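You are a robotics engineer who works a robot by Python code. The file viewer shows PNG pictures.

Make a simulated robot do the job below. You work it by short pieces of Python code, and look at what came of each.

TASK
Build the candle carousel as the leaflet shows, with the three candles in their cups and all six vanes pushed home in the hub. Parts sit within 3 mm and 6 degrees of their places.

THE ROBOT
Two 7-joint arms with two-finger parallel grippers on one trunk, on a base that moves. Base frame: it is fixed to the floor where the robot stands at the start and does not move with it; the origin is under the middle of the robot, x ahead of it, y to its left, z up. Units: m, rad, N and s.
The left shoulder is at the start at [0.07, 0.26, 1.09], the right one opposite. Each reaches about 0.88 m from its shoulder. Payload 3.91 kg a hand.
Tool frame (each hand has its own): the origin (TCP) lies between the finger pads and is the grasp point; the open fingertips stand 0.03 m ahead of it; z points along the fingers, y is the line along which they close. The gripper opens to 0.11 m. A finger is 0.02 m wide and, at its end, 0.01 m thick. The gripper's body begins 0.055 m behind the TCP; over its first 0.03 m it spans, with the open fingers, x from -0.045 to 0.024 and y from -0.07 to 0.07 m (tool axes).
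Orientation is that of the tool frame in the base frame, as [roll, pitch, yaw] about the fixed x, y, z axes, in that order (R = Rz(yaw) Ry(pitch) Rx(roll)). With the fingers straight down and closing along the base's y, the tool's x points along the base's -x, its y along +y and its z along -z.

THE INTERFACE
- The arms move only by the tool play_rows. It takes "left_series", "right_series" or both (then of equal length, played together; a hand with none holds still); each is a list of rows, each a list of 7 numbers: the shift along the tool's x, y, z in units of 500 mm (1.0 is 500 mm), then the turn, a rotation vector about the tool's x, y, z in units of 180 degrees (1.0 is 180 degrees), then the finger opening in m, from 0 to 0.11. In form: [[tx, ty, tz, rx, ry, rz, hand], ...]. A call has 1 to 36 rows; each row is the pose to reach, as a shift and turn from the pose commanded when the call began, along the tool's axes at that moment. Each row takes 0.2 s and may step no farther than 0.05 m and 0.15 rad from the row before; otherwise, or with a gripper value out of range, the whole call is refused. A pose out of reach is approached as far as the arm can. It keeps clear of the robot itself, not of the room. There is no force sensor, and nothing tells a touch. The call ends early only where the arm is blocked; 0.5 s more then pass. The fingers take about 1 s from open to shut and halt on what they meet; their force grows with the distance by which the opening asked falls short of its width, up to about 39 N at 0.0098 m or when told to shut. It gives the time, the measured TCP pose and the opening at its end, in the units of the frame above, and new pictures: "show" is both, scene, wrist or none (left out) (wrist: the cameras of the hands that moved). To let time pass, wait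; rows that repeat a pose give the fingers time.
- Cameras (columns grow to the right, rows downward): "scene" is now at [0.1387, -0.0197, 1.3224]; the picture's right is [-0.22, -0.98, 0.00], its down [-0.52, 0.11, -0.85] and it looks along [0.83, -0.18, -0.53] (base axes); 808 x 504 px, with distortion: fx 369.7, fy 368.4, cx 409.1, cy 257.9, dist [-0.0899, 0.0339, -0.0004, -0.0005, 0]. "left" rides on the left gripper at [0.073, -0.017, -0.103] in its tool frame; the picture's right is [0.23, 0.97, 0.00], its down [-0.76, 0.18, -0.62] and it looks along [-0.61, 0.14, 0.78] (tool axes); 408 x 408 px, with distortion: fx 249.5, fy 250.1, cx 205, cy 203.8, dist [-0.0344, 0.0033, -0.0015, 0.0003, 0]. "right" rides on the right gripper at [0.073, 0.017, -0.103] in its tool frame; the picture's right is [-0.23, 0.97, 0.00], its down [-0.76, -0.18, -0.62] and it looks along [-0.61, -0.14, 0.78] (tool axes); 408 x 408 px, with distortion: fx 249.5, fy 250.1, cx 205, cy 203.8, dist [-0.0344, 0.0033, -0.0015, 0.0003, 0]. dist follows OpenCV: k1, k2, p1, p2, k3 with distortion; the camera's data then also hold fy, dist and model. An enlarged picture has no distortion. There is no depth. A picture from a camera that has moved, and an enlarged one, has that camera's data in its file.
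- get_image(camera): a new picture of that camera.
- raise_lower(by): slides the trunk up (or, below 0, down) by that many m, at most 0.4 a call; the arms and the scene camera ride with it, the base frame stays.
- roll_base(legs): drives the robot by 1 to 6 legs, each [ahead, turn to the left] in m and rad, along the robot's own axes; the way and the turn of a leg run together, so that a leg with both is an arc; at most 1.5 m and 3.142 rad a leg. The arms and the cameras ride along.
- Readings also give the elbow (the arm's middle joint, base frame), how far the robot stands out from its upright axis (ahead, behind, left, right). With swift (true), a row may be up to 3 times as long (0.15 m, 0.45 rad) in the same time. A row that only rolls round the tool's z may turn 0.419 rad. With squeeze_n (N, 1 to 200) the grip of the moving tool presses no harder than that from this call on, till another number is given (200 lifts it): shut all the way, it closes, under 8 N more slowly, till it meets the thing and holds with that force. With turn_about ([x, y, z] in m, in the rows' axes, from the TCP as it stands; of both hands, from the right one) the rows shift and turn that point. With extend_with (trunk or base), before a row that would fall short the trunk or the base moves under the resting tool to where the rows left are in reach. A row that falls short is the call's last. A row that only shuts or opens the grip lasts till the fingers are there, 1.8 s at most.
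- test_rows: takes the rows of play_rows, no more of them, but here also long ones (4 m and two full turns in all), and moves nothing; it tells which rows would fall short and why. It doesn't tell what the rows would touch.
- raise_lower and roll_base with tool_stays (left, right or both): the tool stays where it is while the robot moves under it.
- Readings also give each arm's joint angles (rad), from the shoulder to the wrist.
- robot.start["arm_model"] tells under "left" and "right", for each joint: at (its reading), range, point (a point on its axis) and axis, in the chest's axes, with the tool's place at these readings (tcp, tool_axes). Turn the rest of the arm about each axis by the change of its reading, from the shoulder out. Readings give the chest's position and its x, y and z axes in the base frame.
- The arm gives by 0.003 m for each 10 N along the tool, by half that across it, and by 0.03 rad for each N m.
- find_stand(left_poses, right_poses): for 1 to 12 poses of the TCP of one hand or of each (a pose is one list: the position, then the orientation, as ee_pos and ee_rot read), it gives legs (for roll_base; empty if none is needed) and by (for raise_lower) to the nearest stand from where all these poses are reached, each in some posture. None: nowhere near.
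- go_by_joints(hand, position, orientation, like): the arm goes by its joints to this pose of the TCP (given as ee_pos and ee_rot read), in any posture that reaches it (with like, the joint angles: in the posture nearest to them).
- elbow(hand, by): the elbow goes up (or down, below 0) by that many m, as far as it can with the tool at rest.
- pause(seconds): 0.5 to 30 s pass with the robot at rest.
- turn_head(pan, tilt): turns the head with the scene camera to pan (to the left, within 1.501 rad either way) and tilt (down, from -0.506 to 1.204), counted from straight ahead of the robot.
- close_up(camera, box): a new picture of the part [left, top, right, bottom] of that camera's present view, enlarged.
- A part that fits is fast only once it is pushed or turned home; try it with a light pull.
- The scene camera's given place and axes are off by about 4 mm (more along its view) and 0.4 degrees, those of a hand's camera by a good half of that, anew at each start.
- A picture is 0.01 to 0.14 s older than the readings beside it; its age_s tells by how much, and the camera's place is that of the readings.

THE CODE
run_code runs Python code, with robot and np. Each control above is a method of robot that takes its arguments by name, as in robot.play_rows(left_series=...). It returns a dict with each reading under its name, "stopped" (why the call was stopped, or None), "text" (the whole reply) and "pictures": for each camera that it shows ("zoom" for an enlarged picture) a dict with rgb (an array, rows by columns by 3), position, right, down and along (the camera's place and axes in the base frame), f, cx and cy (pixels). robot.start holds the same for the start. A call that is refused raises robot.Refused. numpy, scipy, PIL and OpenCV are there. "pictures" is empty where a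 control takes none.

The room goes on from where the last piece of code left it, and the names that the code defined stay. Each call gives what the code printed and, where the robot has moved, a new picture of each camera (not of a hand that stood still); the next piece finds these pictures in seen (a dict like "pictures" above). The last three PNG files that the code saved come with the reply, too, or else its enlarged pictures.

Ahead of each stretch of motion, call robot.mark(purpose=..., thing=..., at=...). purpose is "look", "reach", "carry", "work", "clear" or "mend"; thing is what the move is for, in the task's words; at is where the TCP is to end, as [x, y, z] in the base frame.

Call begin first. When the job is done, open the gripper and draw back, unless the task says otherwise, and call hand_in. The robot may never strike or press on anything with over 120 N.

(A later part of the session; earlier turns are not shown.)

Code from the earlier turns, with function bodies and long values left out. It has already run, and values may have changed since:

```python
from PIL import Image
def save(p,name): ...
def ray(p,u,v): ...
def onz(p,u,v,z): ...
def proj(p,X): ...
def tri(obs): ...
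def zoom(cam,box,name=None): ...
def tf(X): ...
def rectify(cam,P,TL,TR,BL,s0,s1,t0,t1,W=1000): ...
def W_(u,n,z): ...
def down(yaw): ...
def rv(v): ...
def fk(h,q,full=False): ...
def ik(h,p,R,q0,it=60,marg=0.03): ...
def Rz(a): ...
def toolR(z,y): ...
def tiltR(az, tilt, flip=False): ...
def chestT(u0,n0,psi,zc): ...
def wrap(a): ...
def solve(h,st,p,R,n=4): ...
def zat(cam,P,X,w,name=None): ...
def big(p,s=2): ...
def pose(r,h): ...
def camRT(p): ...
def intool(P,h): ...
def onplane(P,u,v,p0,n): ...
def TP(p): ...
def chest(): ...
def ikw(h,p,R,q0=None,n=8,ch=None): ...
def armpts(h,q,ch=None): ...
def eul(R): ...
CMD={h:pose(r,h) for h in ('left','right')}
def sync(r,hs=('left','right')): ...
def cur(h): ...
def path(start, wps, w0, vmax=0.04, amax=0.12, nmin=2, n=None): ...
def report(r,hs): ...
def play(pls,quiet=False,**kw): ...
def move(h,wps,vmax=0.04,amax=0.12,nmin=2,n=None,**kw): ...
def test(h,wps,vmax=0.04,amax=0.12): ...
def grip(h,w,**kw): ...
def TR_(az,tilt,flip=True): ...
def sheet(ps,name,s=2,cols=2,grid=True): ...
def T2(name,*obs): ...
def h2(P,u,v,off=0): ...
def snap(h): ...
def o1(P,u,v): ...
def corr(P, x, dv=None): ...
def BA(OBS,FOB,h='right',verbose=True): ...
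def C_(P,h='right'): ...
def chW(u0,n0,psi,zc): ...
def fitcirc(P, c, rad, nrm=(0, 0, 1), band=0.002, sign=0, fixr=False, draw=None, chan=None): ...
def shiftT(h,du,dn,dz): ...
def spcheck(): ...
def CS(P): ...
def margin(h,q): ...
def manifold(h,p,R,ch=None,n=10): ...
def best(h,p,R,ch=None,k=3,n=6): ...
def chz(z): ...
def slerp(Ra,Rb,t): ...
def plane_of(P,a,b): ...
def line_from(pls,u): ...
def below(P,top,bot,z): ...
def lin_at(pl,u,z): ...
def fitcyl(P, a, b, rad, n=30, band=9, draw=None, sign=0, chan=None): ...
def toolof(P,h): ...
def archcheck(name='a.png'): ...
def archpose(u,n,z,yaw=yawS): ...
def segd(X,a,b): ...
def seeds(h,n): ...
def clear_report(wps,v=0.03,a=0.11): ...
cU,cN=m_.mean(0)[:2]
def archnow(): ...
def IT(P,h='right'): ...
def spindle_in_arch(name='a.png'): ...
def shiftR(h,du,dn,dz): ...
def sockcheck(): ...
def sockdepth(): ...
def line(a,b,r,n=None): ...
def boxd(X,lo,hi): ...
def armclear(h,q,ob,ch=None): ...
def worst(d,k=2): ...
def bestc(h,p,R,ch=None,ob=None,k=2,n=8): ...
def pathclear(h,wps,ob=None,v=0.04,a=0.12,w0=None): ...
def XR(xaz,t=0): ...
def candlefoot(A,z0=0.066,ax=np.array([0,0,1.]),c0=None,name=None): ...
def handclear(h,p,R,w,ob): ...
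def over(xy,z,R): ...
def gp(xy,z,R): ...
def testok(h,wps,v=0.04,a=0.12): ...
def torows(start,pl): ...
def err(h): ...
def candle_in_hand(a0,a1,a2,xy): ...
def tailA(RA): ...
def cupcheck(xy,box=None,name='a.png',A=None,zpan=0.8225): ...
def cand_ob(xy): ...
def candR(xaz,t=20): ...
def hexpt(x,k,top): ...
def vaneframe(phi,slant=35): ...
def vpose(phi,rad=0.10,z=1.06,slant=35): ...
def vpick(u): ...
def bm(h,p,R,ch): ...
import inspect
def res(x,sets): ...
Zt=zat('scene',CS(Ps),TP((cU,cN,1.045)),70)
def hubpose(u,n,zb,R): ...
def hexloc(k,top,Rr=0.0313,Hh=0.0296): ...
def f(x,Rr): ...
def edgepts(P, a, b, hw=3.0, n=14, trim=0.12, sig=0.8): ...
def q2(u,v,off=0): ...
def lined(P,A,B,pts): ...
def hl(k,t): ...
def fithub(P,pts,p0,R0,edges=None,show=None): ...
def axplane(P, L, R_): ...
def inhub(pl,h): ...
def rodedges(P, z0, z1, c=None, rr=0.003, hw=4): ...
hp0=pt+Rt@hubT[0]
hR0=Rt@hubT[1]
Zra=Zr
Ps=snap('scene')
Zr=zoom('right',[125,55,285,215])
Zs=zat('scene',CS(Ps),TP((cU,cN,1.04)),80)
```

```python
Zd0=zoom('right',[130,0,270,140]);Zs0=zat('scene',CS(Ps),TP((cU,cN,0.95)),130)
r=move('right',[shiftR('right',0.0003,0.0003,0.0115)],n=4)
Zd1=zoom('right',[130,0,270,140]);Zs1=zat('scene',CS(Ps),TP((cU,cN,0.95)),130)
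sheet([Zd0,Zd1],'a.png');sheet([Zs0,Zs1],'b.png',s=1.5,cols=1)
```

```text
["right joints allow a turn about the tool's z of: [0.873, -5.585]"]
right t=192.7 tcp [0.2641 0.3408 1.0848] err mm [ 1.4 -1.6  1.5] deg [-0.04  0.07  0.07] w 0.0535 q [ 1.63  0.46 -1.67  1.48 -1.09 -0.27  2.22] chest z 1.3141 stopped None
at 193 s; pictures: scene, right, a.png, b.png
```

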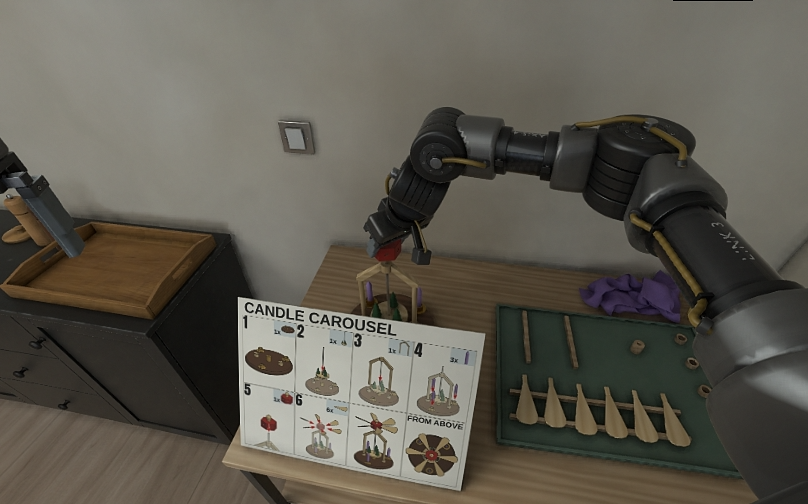

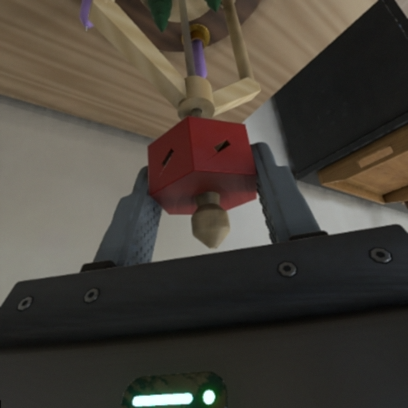

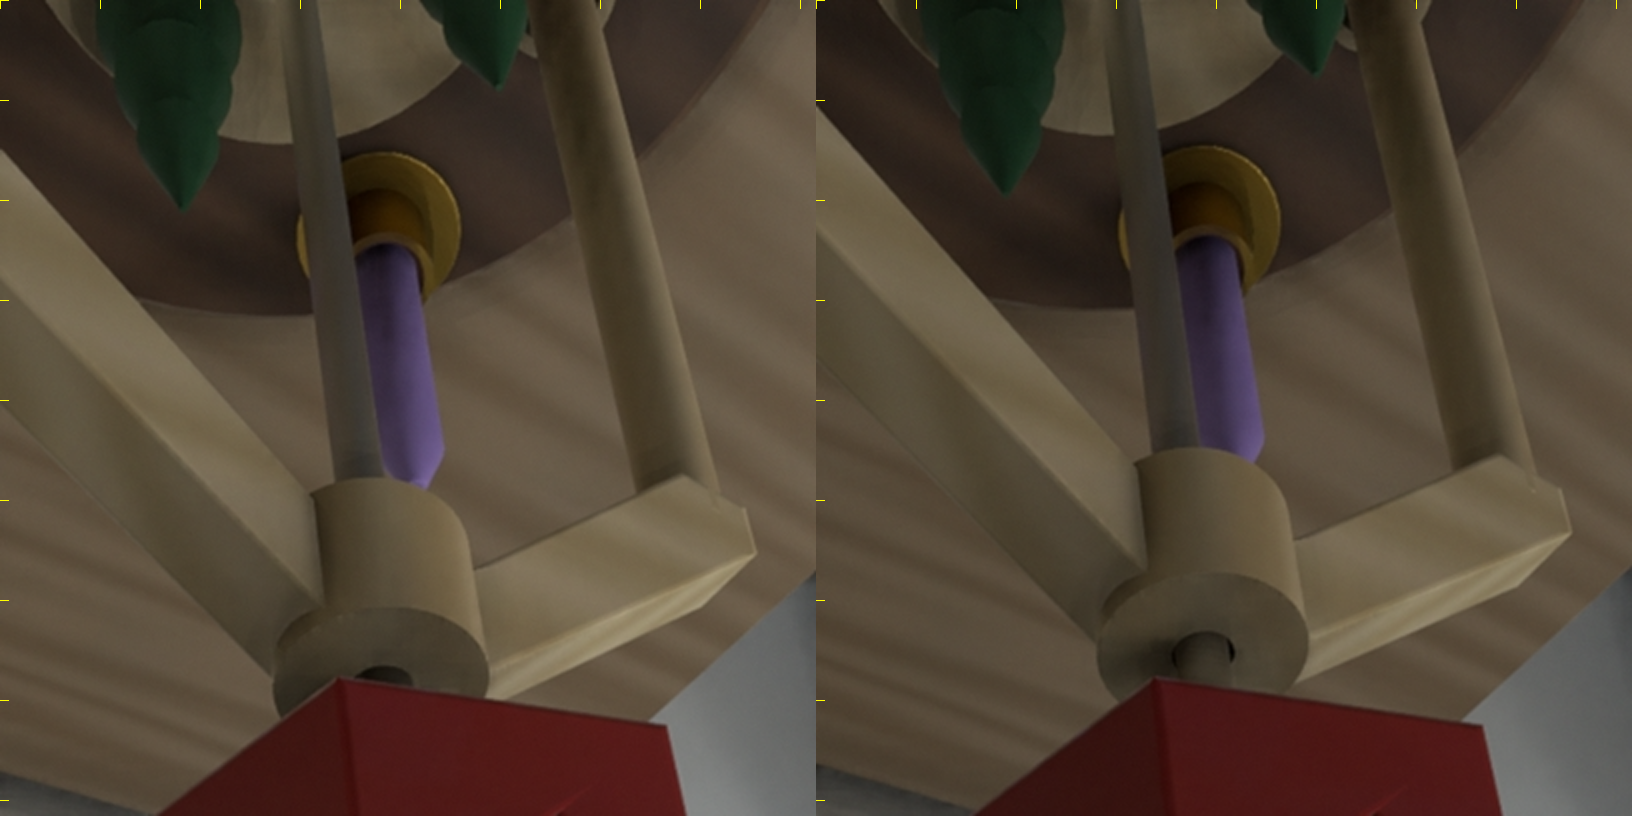

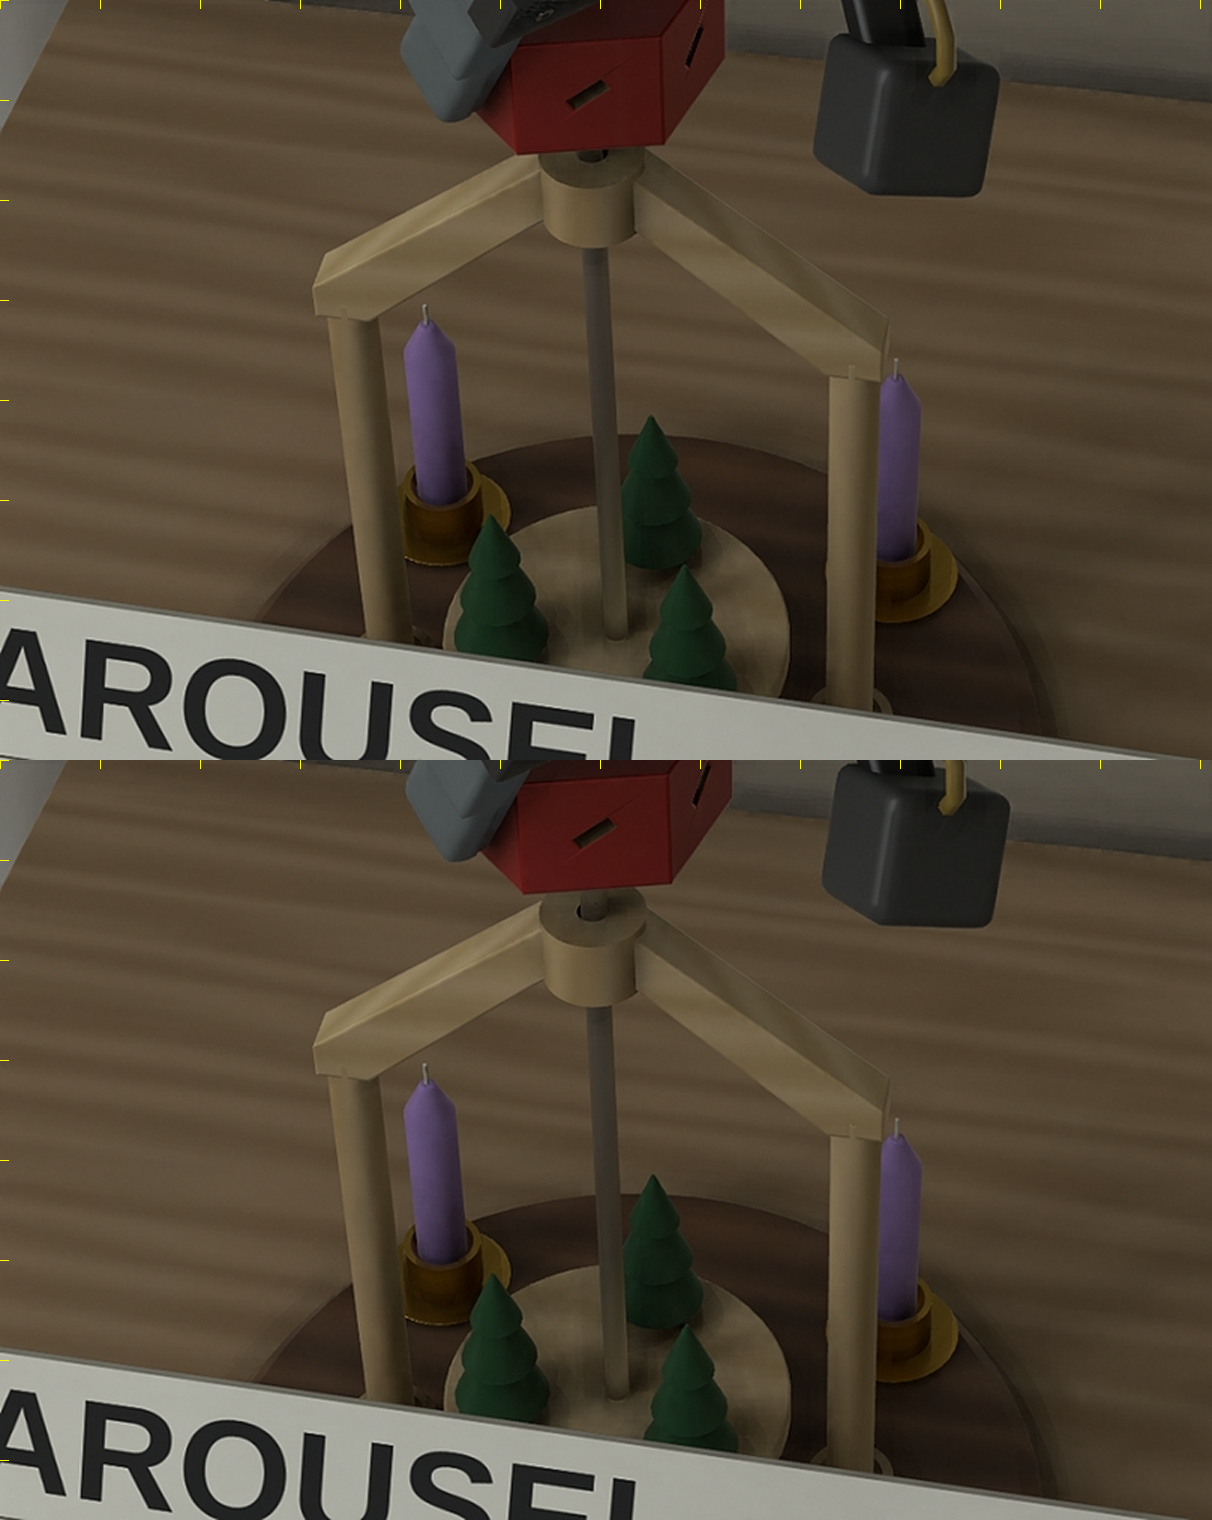

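```python
def zon(P,u,v,s=1.5):
    o,d=ray(P,(u+.5)/s-.5,(v+.5)/s-.5);A=TP((cU,cN,0));t=((A-o)[:2]@d[:2])/(d[:2]@d[:2]);X=o+t*d;return tf(X)
print('tip',zon(CS(Zt),597,235),'ring',zon(CS(Zt),610,523))
print('ring',zon(CS(Zs),612,479))
k=2/1.5
hs=fithub(CS(Zs),[(3,1,724*k,287*k),(4,1,826*k,148*k),(2,0,490*k,479*k),(3,0,729*k,463*k),(4,0,829*k,320*k)],hp0,hR0)
c=proj(CS(Zs),hs[0])[0];print(tf(hs[0]),zon(CS(Zs),c[0],c[1],1))
Zl=zoom('scene',[350,405,410,443]); Image.fromarray(big(Zl,2)).save('a.png')
Zl5=zoom('scene',[240,405,320,455]); Image.fromarray(big(Zl5,2)).save('b.png')
```

```text
tip [0.2568 0.3476 1.0669] ring [0.2566 0.3476 1.0221]
ring [0.2566 0.3476 1.0215]
 corner res [-0.2  0.4  0.3 -0.6  0.2  0.  -0.1 -0.3 -0.2  0.5]
[0.2554 0.3483 1.0463] [0.2557 0.3473 1.0471]
at 193 s; pictures: a.png, b.png
```

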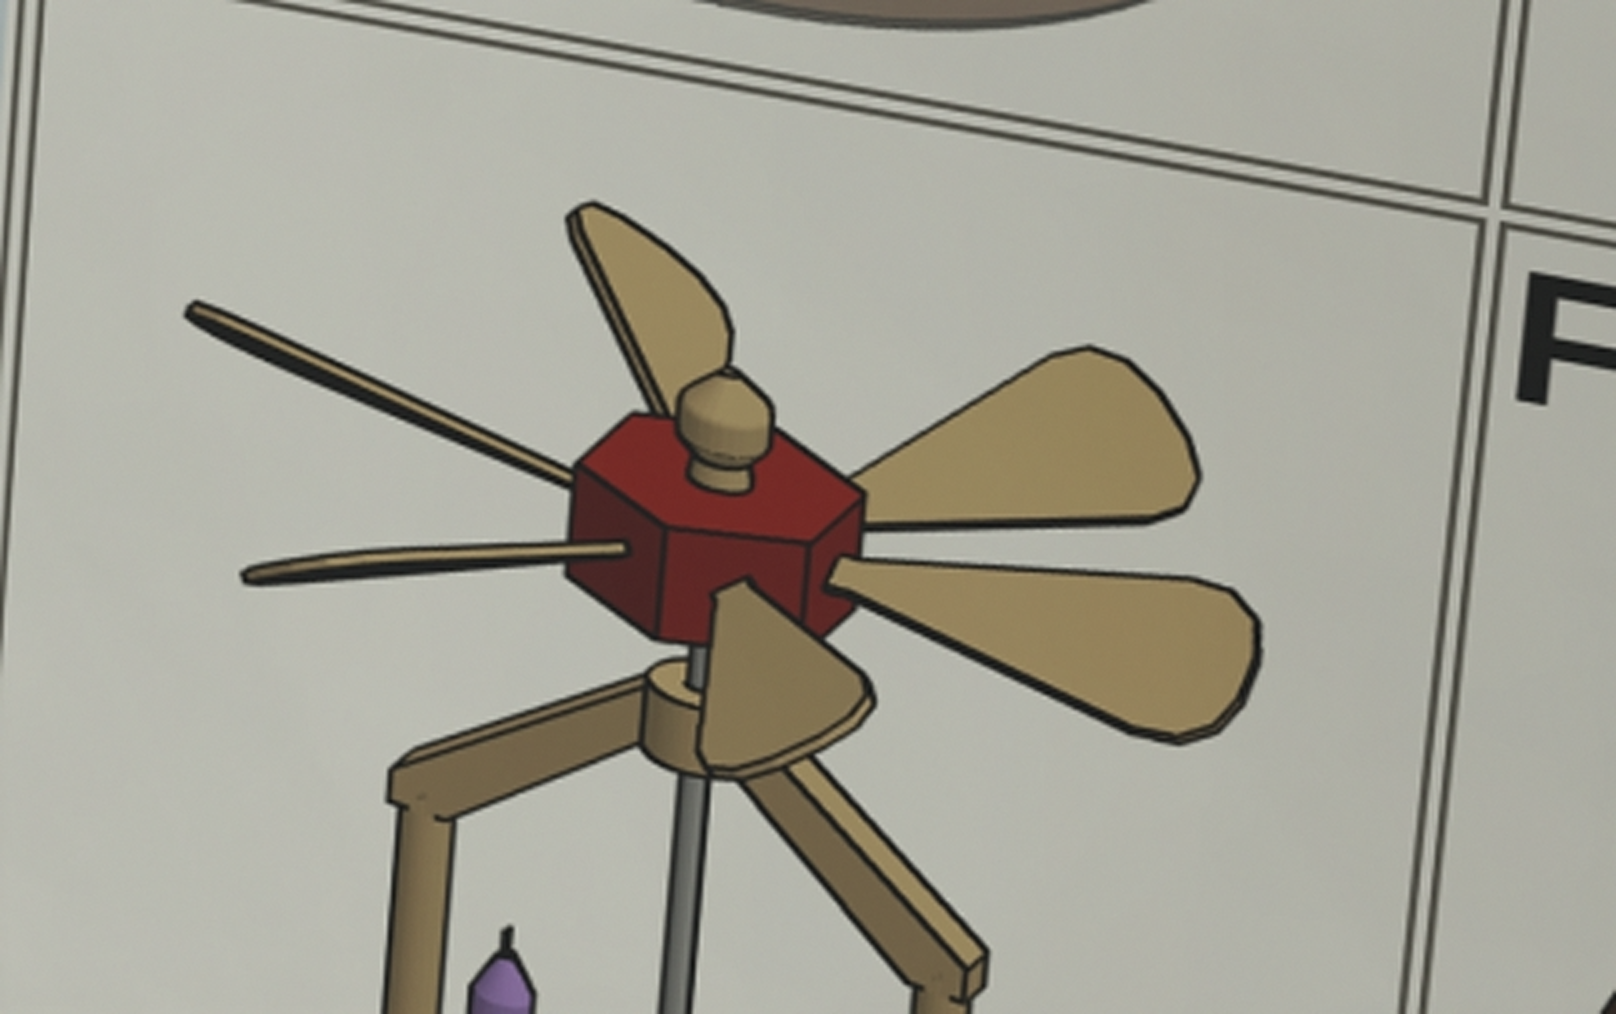

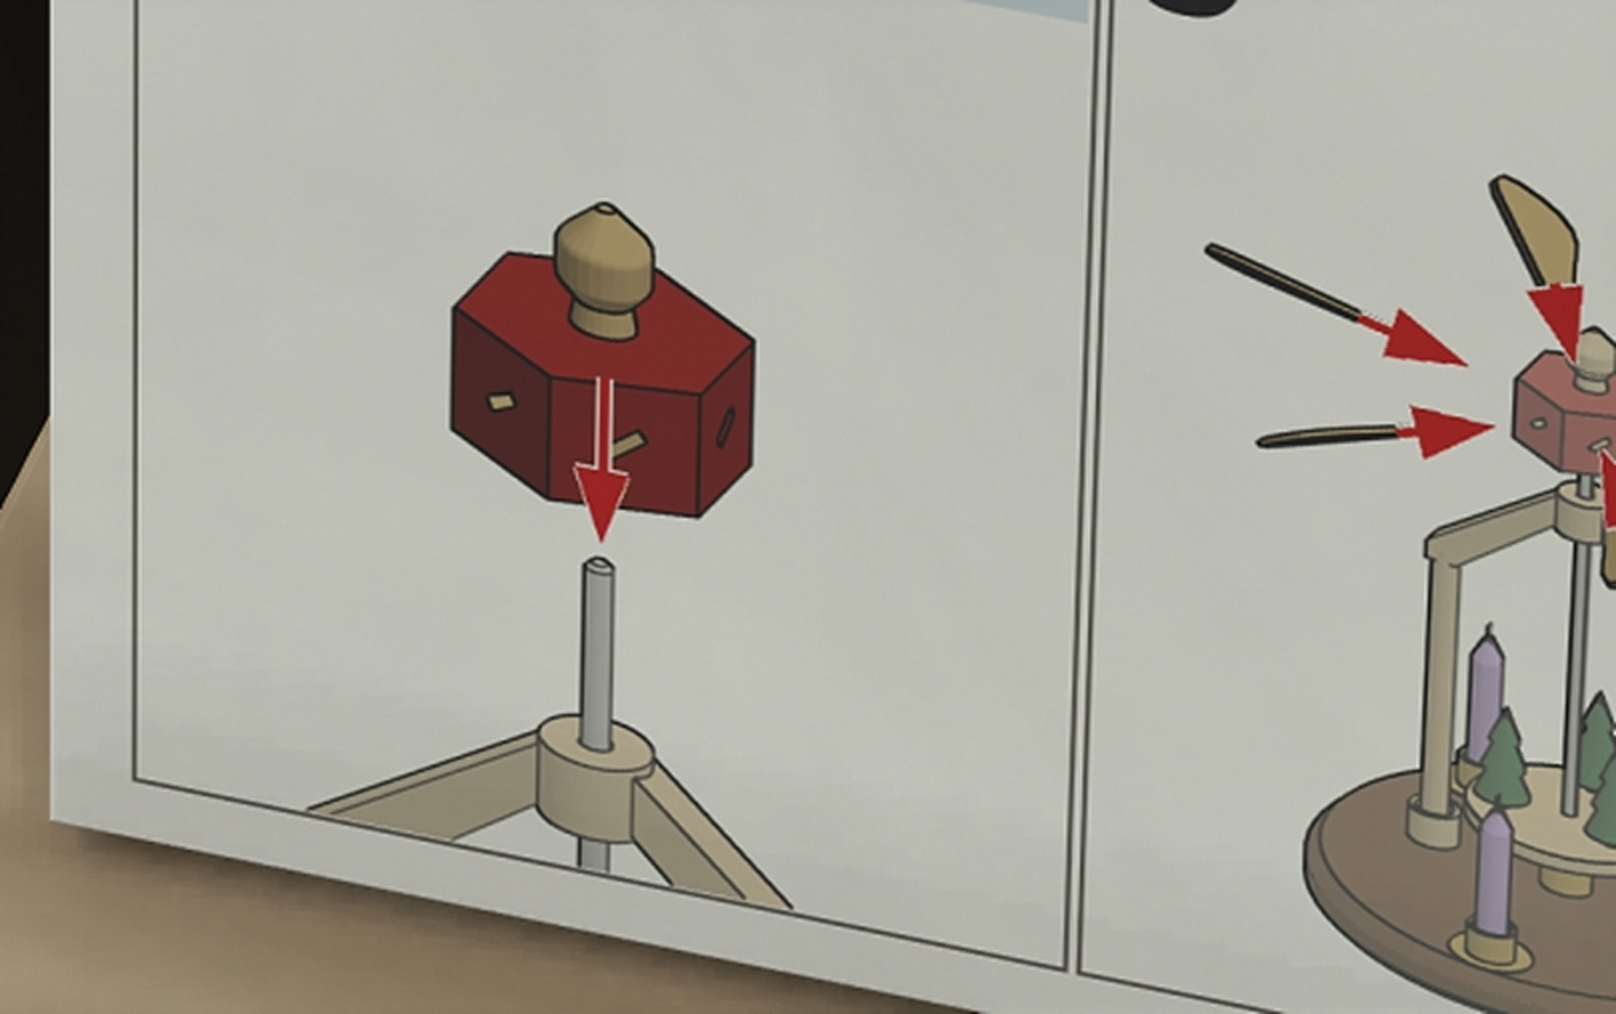

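```python
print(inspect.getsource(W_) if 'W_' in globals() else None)
c,Rc=chest();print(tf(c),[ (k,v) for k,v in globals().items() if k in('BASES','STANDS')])
b0=tf(np.array([0.6756,-0.653,0]));print(b0)
pL=TP((cU,cN,1.108))
import time
t0=time.time()
for psi in (-5,0,5,10,15):
    ch=chW(b0[0],b0[1],psi,1.31)
    print('psi',psi,'L vert',bm('left',pL,XR(90,0),ch))
    for phi in (-15,-35,-55):
        print('    R phi',phi,bm('right',*vpose(phi,0.10),ch),'|',bm('right',*vpose(phi,0.14),ch))
    print('    v6',bm('right',*vpick(0.57),ch),' v4',bm('right',*vpick(0.69),ch),' v1',bm('right',*vpick(0.86),ch),round(time.time()-t0))
```

```text
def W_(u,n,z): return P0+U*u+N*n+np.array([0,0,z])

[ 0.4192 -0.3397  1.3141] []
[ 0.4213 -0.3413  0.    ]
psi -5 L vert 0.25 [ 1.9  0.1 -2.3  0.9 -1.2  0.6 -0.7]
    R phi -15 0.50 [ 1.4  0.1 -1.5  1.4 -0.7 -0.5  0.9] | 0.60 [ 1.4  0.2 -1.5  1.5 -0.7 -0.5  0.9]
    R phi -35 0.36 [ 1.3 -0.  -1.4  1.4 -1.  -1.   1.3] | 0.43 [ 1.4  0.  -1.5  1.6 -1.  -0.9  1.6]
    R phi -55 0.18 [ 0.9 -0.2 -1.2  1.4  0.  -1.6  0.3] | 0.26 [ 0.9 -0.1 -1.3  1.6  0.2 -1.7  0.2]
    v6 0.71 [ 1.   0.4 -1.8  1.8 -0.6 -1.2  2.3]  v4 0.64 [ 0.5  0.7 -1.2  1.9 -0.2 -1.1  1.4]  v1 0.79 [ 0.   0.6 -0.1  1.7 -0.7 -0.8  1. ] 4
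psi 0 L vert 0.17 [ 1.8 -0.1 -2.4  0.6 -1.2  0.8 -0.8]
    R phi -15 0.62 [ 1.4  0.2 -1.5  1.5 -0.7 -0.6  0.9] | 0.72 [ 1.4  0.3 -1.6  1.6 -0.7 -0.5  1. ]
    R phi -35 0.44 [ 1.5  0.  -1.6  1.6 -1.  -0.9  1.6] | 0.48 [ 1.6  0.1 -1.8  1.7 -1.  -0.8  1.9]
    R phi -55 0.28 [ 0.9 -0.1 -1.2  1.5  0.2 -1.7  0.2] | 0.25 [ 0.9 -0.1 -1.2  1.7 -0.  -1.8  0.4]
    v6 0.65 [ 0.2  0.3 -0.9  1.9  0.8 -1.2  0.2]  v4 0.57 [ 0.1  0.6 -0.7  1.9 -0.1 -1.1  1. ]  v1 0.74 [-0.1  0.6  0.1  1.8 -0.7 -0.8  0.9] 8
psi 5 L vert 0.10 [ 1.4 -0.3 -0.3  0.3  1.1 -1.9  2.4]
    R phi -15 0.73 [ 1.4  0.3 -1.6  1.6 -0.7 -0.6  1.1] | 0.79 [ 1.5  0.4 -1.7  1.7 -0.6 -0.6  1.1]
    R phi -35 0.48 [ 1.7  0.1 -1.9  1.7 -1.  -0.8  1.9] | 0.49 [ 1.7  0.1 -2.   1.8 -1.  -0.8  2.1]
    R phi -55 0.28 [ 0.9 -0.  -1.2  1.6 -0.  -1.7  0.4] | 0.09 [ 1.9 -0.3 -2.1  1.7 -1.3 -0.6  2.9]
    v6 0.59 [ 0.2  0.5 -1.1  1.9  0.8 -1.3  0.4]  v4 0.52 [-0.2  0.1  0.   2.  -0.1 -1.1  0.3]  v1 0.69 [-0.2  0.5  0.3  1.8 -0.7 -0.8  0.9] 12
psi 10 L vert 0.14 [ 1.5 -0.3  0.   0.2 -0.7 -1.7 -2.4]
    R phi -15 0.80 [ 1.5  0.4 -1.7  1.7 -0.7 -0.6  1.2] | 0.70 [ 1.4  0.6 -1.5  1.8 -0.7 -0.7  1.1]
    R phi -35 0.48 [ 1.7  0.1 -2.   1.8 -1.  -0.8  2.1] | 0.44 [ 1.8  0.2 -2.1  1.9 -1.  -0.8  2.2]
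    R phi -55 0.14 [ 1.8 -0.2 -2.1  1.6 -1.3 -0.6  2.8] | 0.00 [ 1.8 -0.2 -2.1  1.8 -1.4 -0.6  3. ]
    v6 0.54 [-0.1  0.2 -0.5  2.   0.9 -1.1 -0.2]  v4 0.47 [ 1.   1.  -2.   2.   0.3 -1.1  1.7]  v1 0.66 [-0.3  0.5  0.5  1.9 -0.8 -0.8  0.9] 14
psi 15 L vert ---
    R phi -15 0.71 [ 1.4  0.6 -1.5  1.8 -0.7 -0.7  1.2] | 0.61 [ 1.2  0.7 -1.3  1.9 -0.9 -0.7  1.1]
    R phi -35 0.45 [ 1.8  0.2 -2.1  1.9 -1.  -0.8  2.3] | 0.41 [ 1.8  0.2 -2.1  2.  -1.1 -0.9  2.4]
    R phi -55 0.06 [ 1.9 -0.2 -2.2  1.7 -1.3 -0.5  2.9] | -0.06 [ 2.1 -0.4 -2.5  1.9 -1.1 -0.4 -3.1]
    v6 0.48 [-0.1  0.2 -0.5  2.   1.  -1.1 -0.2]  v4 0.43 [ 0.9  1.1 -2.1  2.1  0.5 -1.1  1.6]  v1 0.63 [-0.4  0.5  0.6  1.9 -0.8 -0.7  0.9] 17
at 193 s; pictures: none, as the robot has not moved
```

```python
robot.mark(purpose='work',thing='hub',at=list(map(float,shiftT('right',-0.0004,0.0003,-0.0055))))
r=move('right',[shiftR('right',-0.0004,0.0003,-0.0085)],n=3)
Zr=zoom('right',[125,55,285,215]);sheet([Zra,Zr],'a.png')
p,R=CMD['right'];p1=p+np.array([0,0,0.003]);p2=p1-0.08*R[:,2]
robot.mark(purpose='clear',thing='hub',at=list(map(float,p2)))
r=play({'right':[(p1,R,0.062),(p1,R,0.072)]+path((p1,R),[(p2,R,0.072)],0.072,vmax=0.025)})
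Ps=snap('scene');Zs=zat('scene',CS(Ps),TP((cU,cN,1.04)),80);Image.fromarray(big(Zs,1.5)).save('b.png')
```

```text
["right joints allow a turn about the tool's z of: [0.873, -5.585]"]
right t=193.7 tcp [0.2621 0.3418 1.0797] err mm [-0.1 -1.   4.9] deg [0.28 0.4  0.02] w 0.0535 q [ 1.62  0.45 -1.67  1.47 -1.08 -0.28  2.22] chest z 1.3154 stopped None
["right joints allow a turn about the tool's z of: [0.698, -5.585]"]
right t=195.8 tcp [0.2926 0.3141 1.1483] err mm [ 2.1 -0.4  1.2] deg [0.28 0.4  0.02] w 0.0717 q [ 1.75  0.53 -1.63  1.68 -1.23 -0.22  2.37] chest z 1.3139 stopped None
at 196 s; pictures: scene, right, a.png, b.png
```

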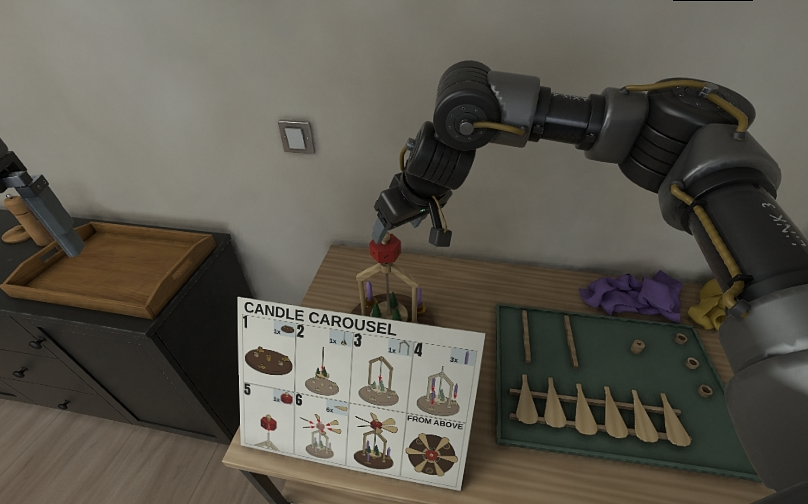

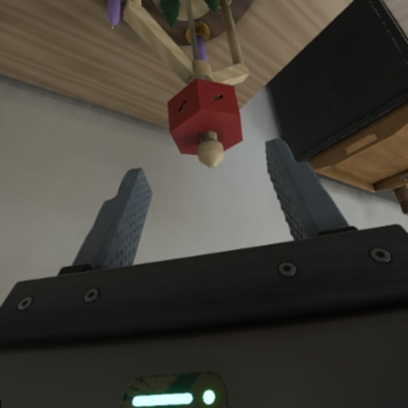

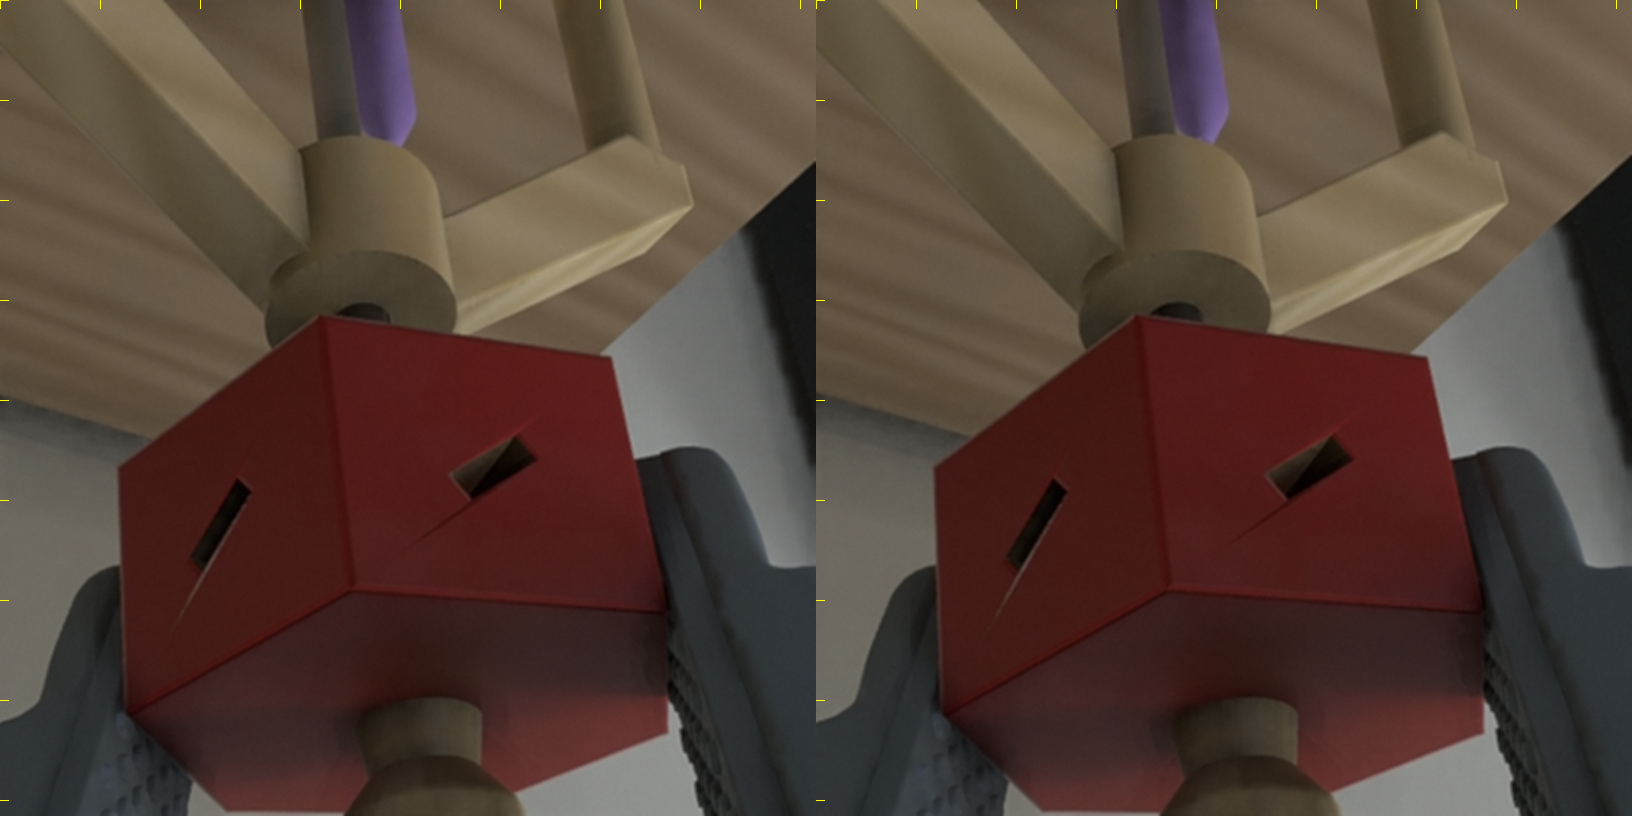

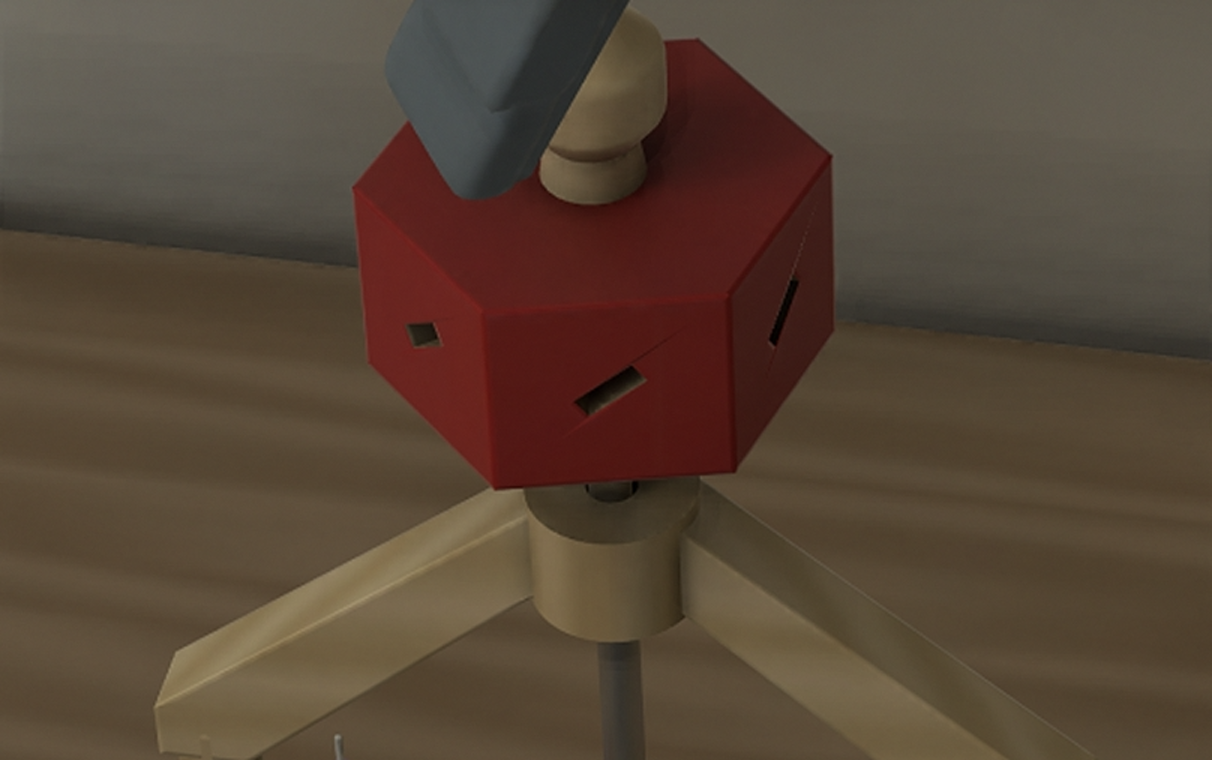

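```python
SV1=zat('scene',CS(Ps),TP((0.60,0.20,0.824)),110);Image.fromarray(big(SV1,2)).save('a.png')
SV2=zat('scene',CS(Ps),TP((0.80,0.20,0.824)),110);Image.fromarray(big(SV2,2)).save('b.png')
Hs0=Zs
Hr0=zat('right',C_(snap('right')),TP((cU,cN,1.07)),130);Image.fromarray(big(Hr0,2)).save('c.png')
```

```text
at 196 s; pictures: a.png, b.png, c.png
```

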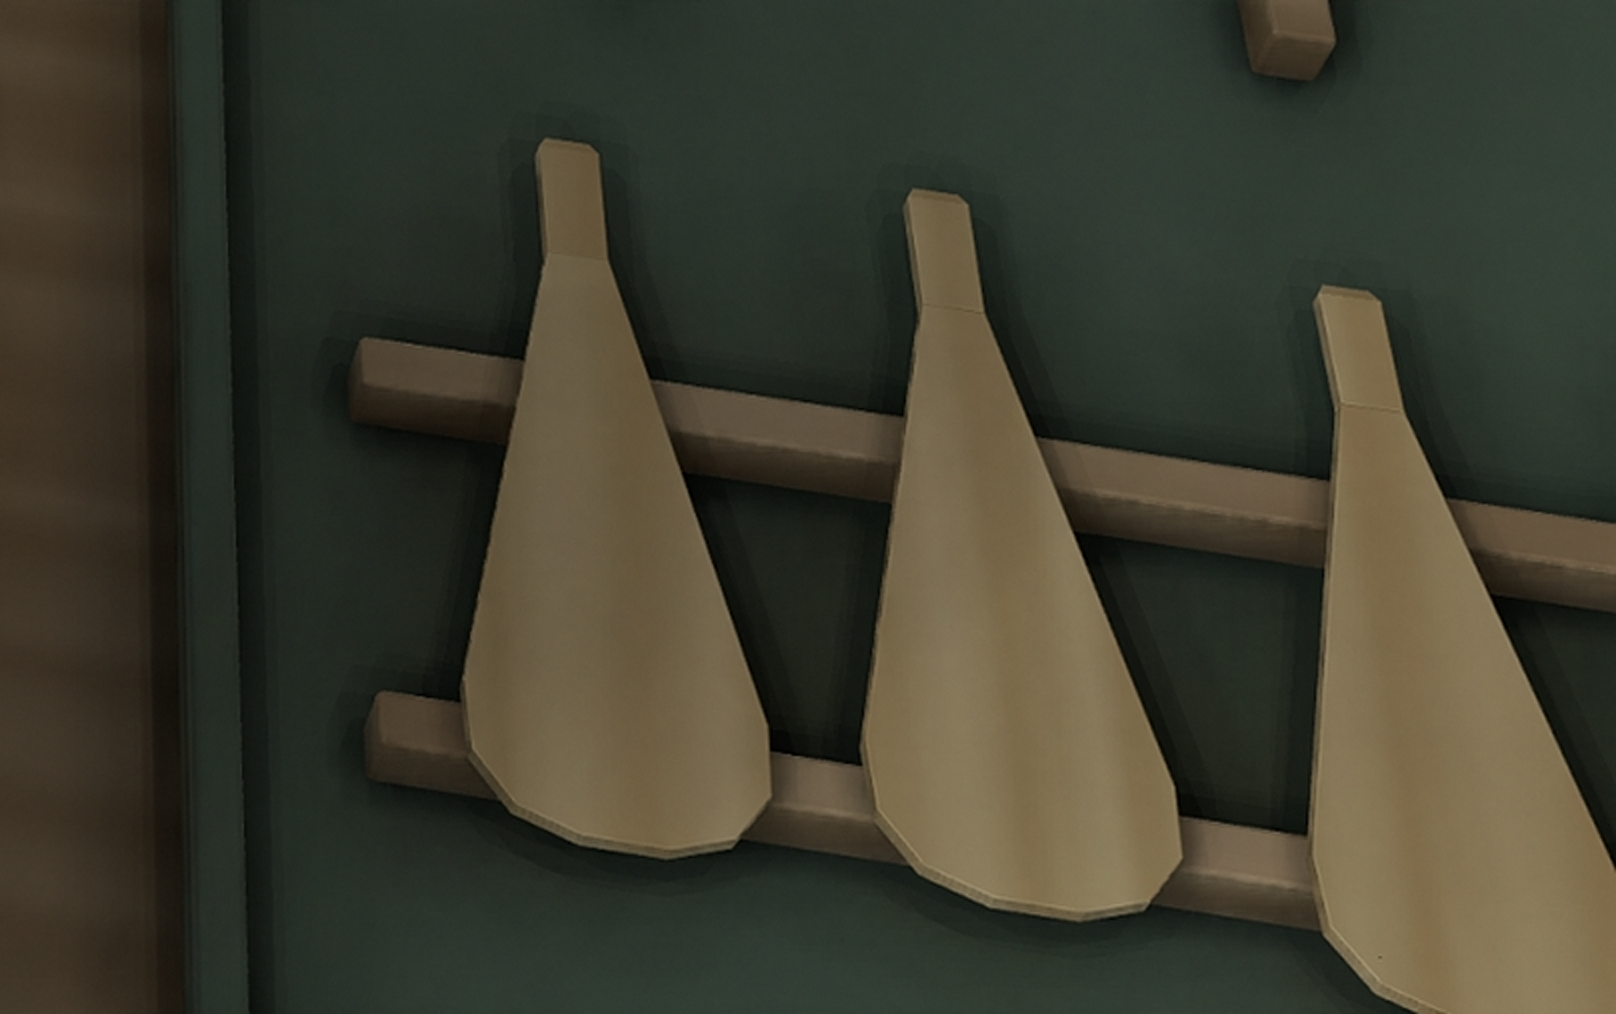

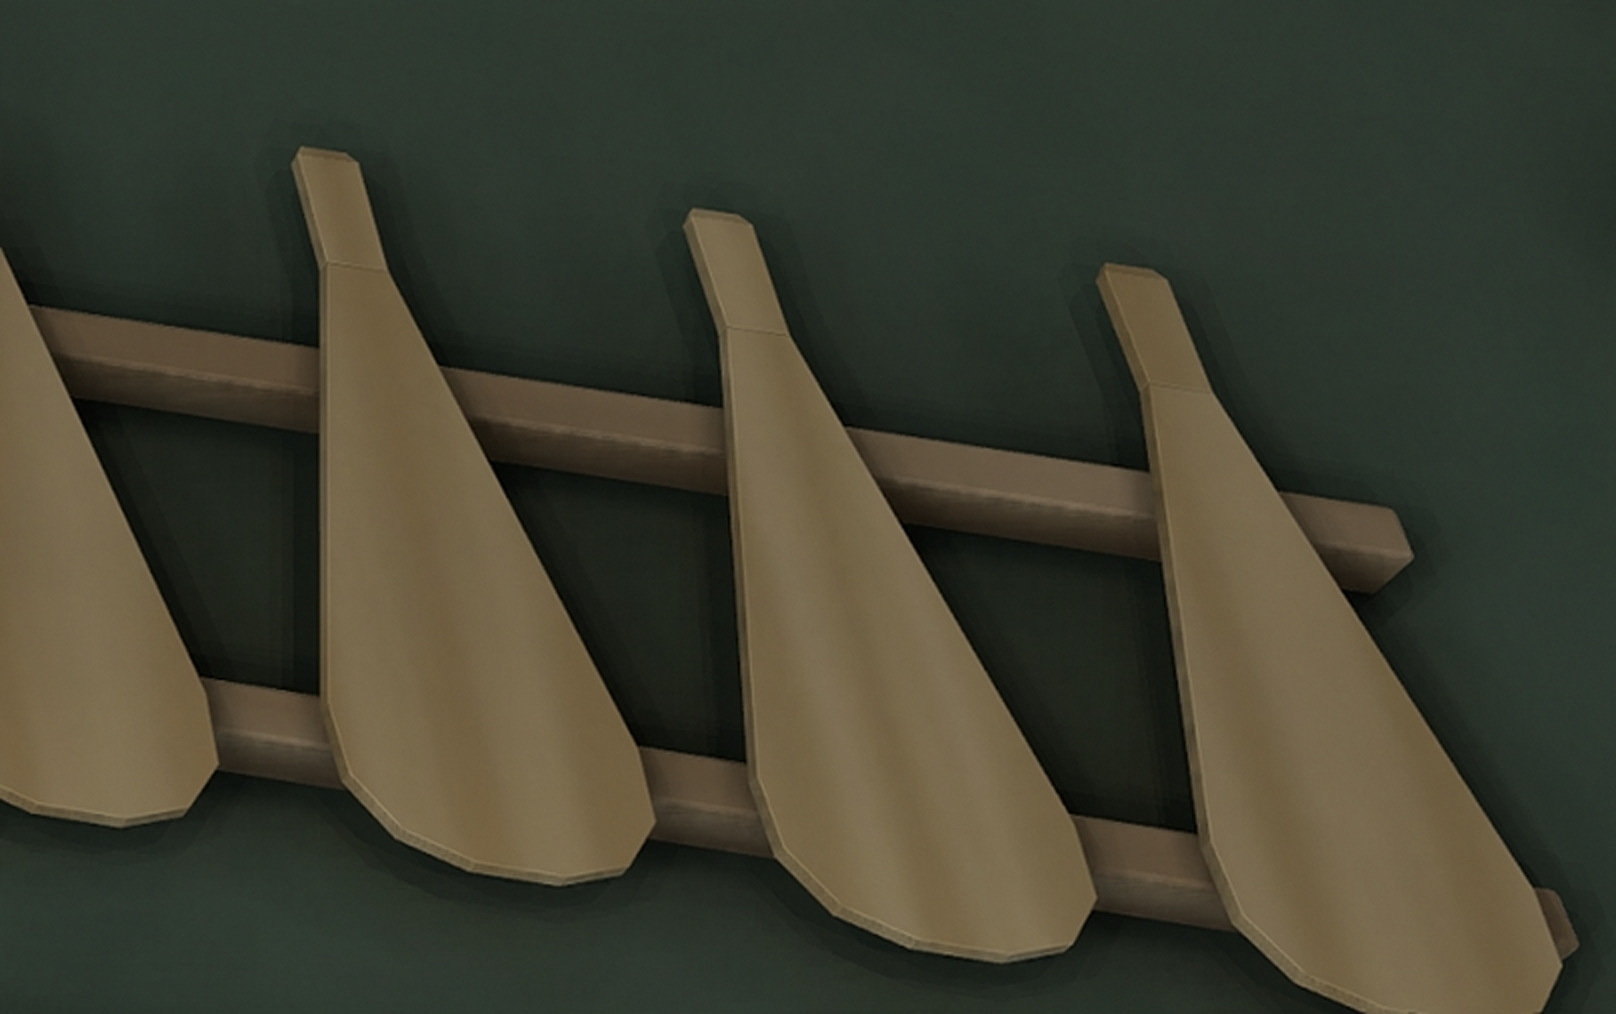

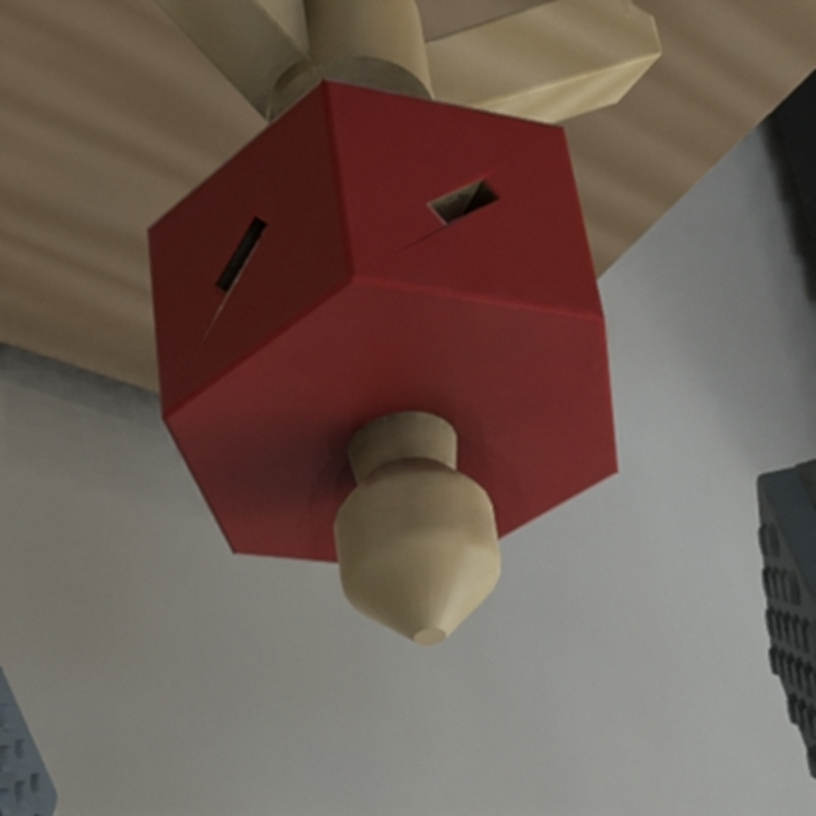

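```python
def onT(P,u,v,z): return tf(onz(P,*q2(u,v),z))
S1=CS(SV1)
o6=[(547,139),(589,143),(540,149),(599,152),(548,254),(608,260),(466,682),(768,725),(472,748),(771,797),(517,807),(735,842),(584,838),(666,851)]
X=np.array([onT(S1,u,v,0.825) for u,v in o6]);mid=(X[0::2]+X[1::2])/2;wd=np.linalg.norm(X[0::2]-X[1::2],axis=1)
ax=mid[0]-mid[-1];ax/=np.linalg.norm(ax)
print(np.round(np.c_[mid*1e3,wd*1e3,(mid[0]-mid)@ax*1e3],2),np.degrees(np.arctan2(ax[1],ax[0])))
for u,v in [(364,338),(363,381),(381,691),(381,738),(1310,834),(1310,882)]: print(np.round(onT(S1,u,v,0.822)*1e3,1))
print(np.round(onT(S1,370,780,0.808)*1e3,1),np.round(onT(S1,370,780,0.810)*1e3,1),np.round(onT(S1,370,780,0.812)*1e3,1))
```

```text
[[571.66 253.8  825.     6.39   0.  ]
 [571.75 252.15 825.     9.03   1.64]
 [571.51 233.86 825.     8.95  19.93]
 [571.   163.74 825.    41.76  90.06]
 [570.72 153.71 825.    40.83 100.09]
 [570.71 146.31 825.    29.55 107.49]
 [570.35 143.44 825.    11.08 110.36]] 89.31931291513744
[539.3 217.  822. ]
[538.7 209.9 822. ]
[538.7 162.  822. ]
[538.4 155.  822. ]
[665.8 161.3 822. ]
[664.5 154.4 822. ]
[539.4 155.8 808. ] [539.  154.7 810. ] [538.6 153.7 812. ]
at 196 s; pictures: none, as the robot has not moved
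```

```python
dpsi=-0.58
b=np.array([0.6756,-0.653,0]);pn=b+Rz(dpsi)@(cur('right')[0]-b);print(tf(pn),tf(b+Rz(dpsi)@(cur('left')[0]-b)))
robot.mark(purpose='reach',thing='vanes and hub',at=list(map(float,pn)))
r=robot.roll_base(legs=[[0,dpsi]]);print(r['stopped']);sync(r)
r=robot.turn_head(pan=0.16,tilt=0.72);sync(r);print(r['text'])
Ps=snap('scene');Image.fromarray(big(Ps,2)).save('a.png')
print(tf(cur('left')[0]),tf(cur('right')[0]),tf(np.array(Ps['position'])))
```

```text
[0.6729 0.2775 1.1483] [0.2047 0.2098 1.3124]
None
time: 199.2
left_ee_pos: [0.82, -0.0796, 1.3136]
left_ee_rot: [3.139, 0.001, -2.317]
left_width: 0.1102
left_joint angles: [2.405, 0.494, -2.112, 1.616, -1.475, 0.707, 2.522]
left_elbow: [0.5784, -0.1371, 1.5573]
right_ee_pos: [1.2382, -0.2976, 1.149]
right_ee_rot: [-3.138, 0.525, -1.987]
right_width: 0.0717
right_joint angles: [1.754, 0.529, -1.627, 1.674, -1.232, -0.225, 2.372]
right_elbow: [1.2608, -0.6414, 1.3717]
trunk travel left (down, up): [-0.824, 0.116]
robot x, y, heading: [0.6725, -0.6511, 0.828]
stands out: [0.68, 0.284, 0.498, 0.492]
chest position: [0.6735, -0.651, 1.3146]
chest axes: [[0.6771, 0.7359, -0.0002], [-0.7359, 0.6771, -0.0001], [0.0001, 0.0002, 1.0]]
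head pan, tilt: [0.159, 0.719]
[0.1996 0.2069 1.3136] [0.6659 0.2776 1.149 ] [ 0.4205 -0.2064  1.5317]
at 199 s; pictures: scene, right, left, a.png
```

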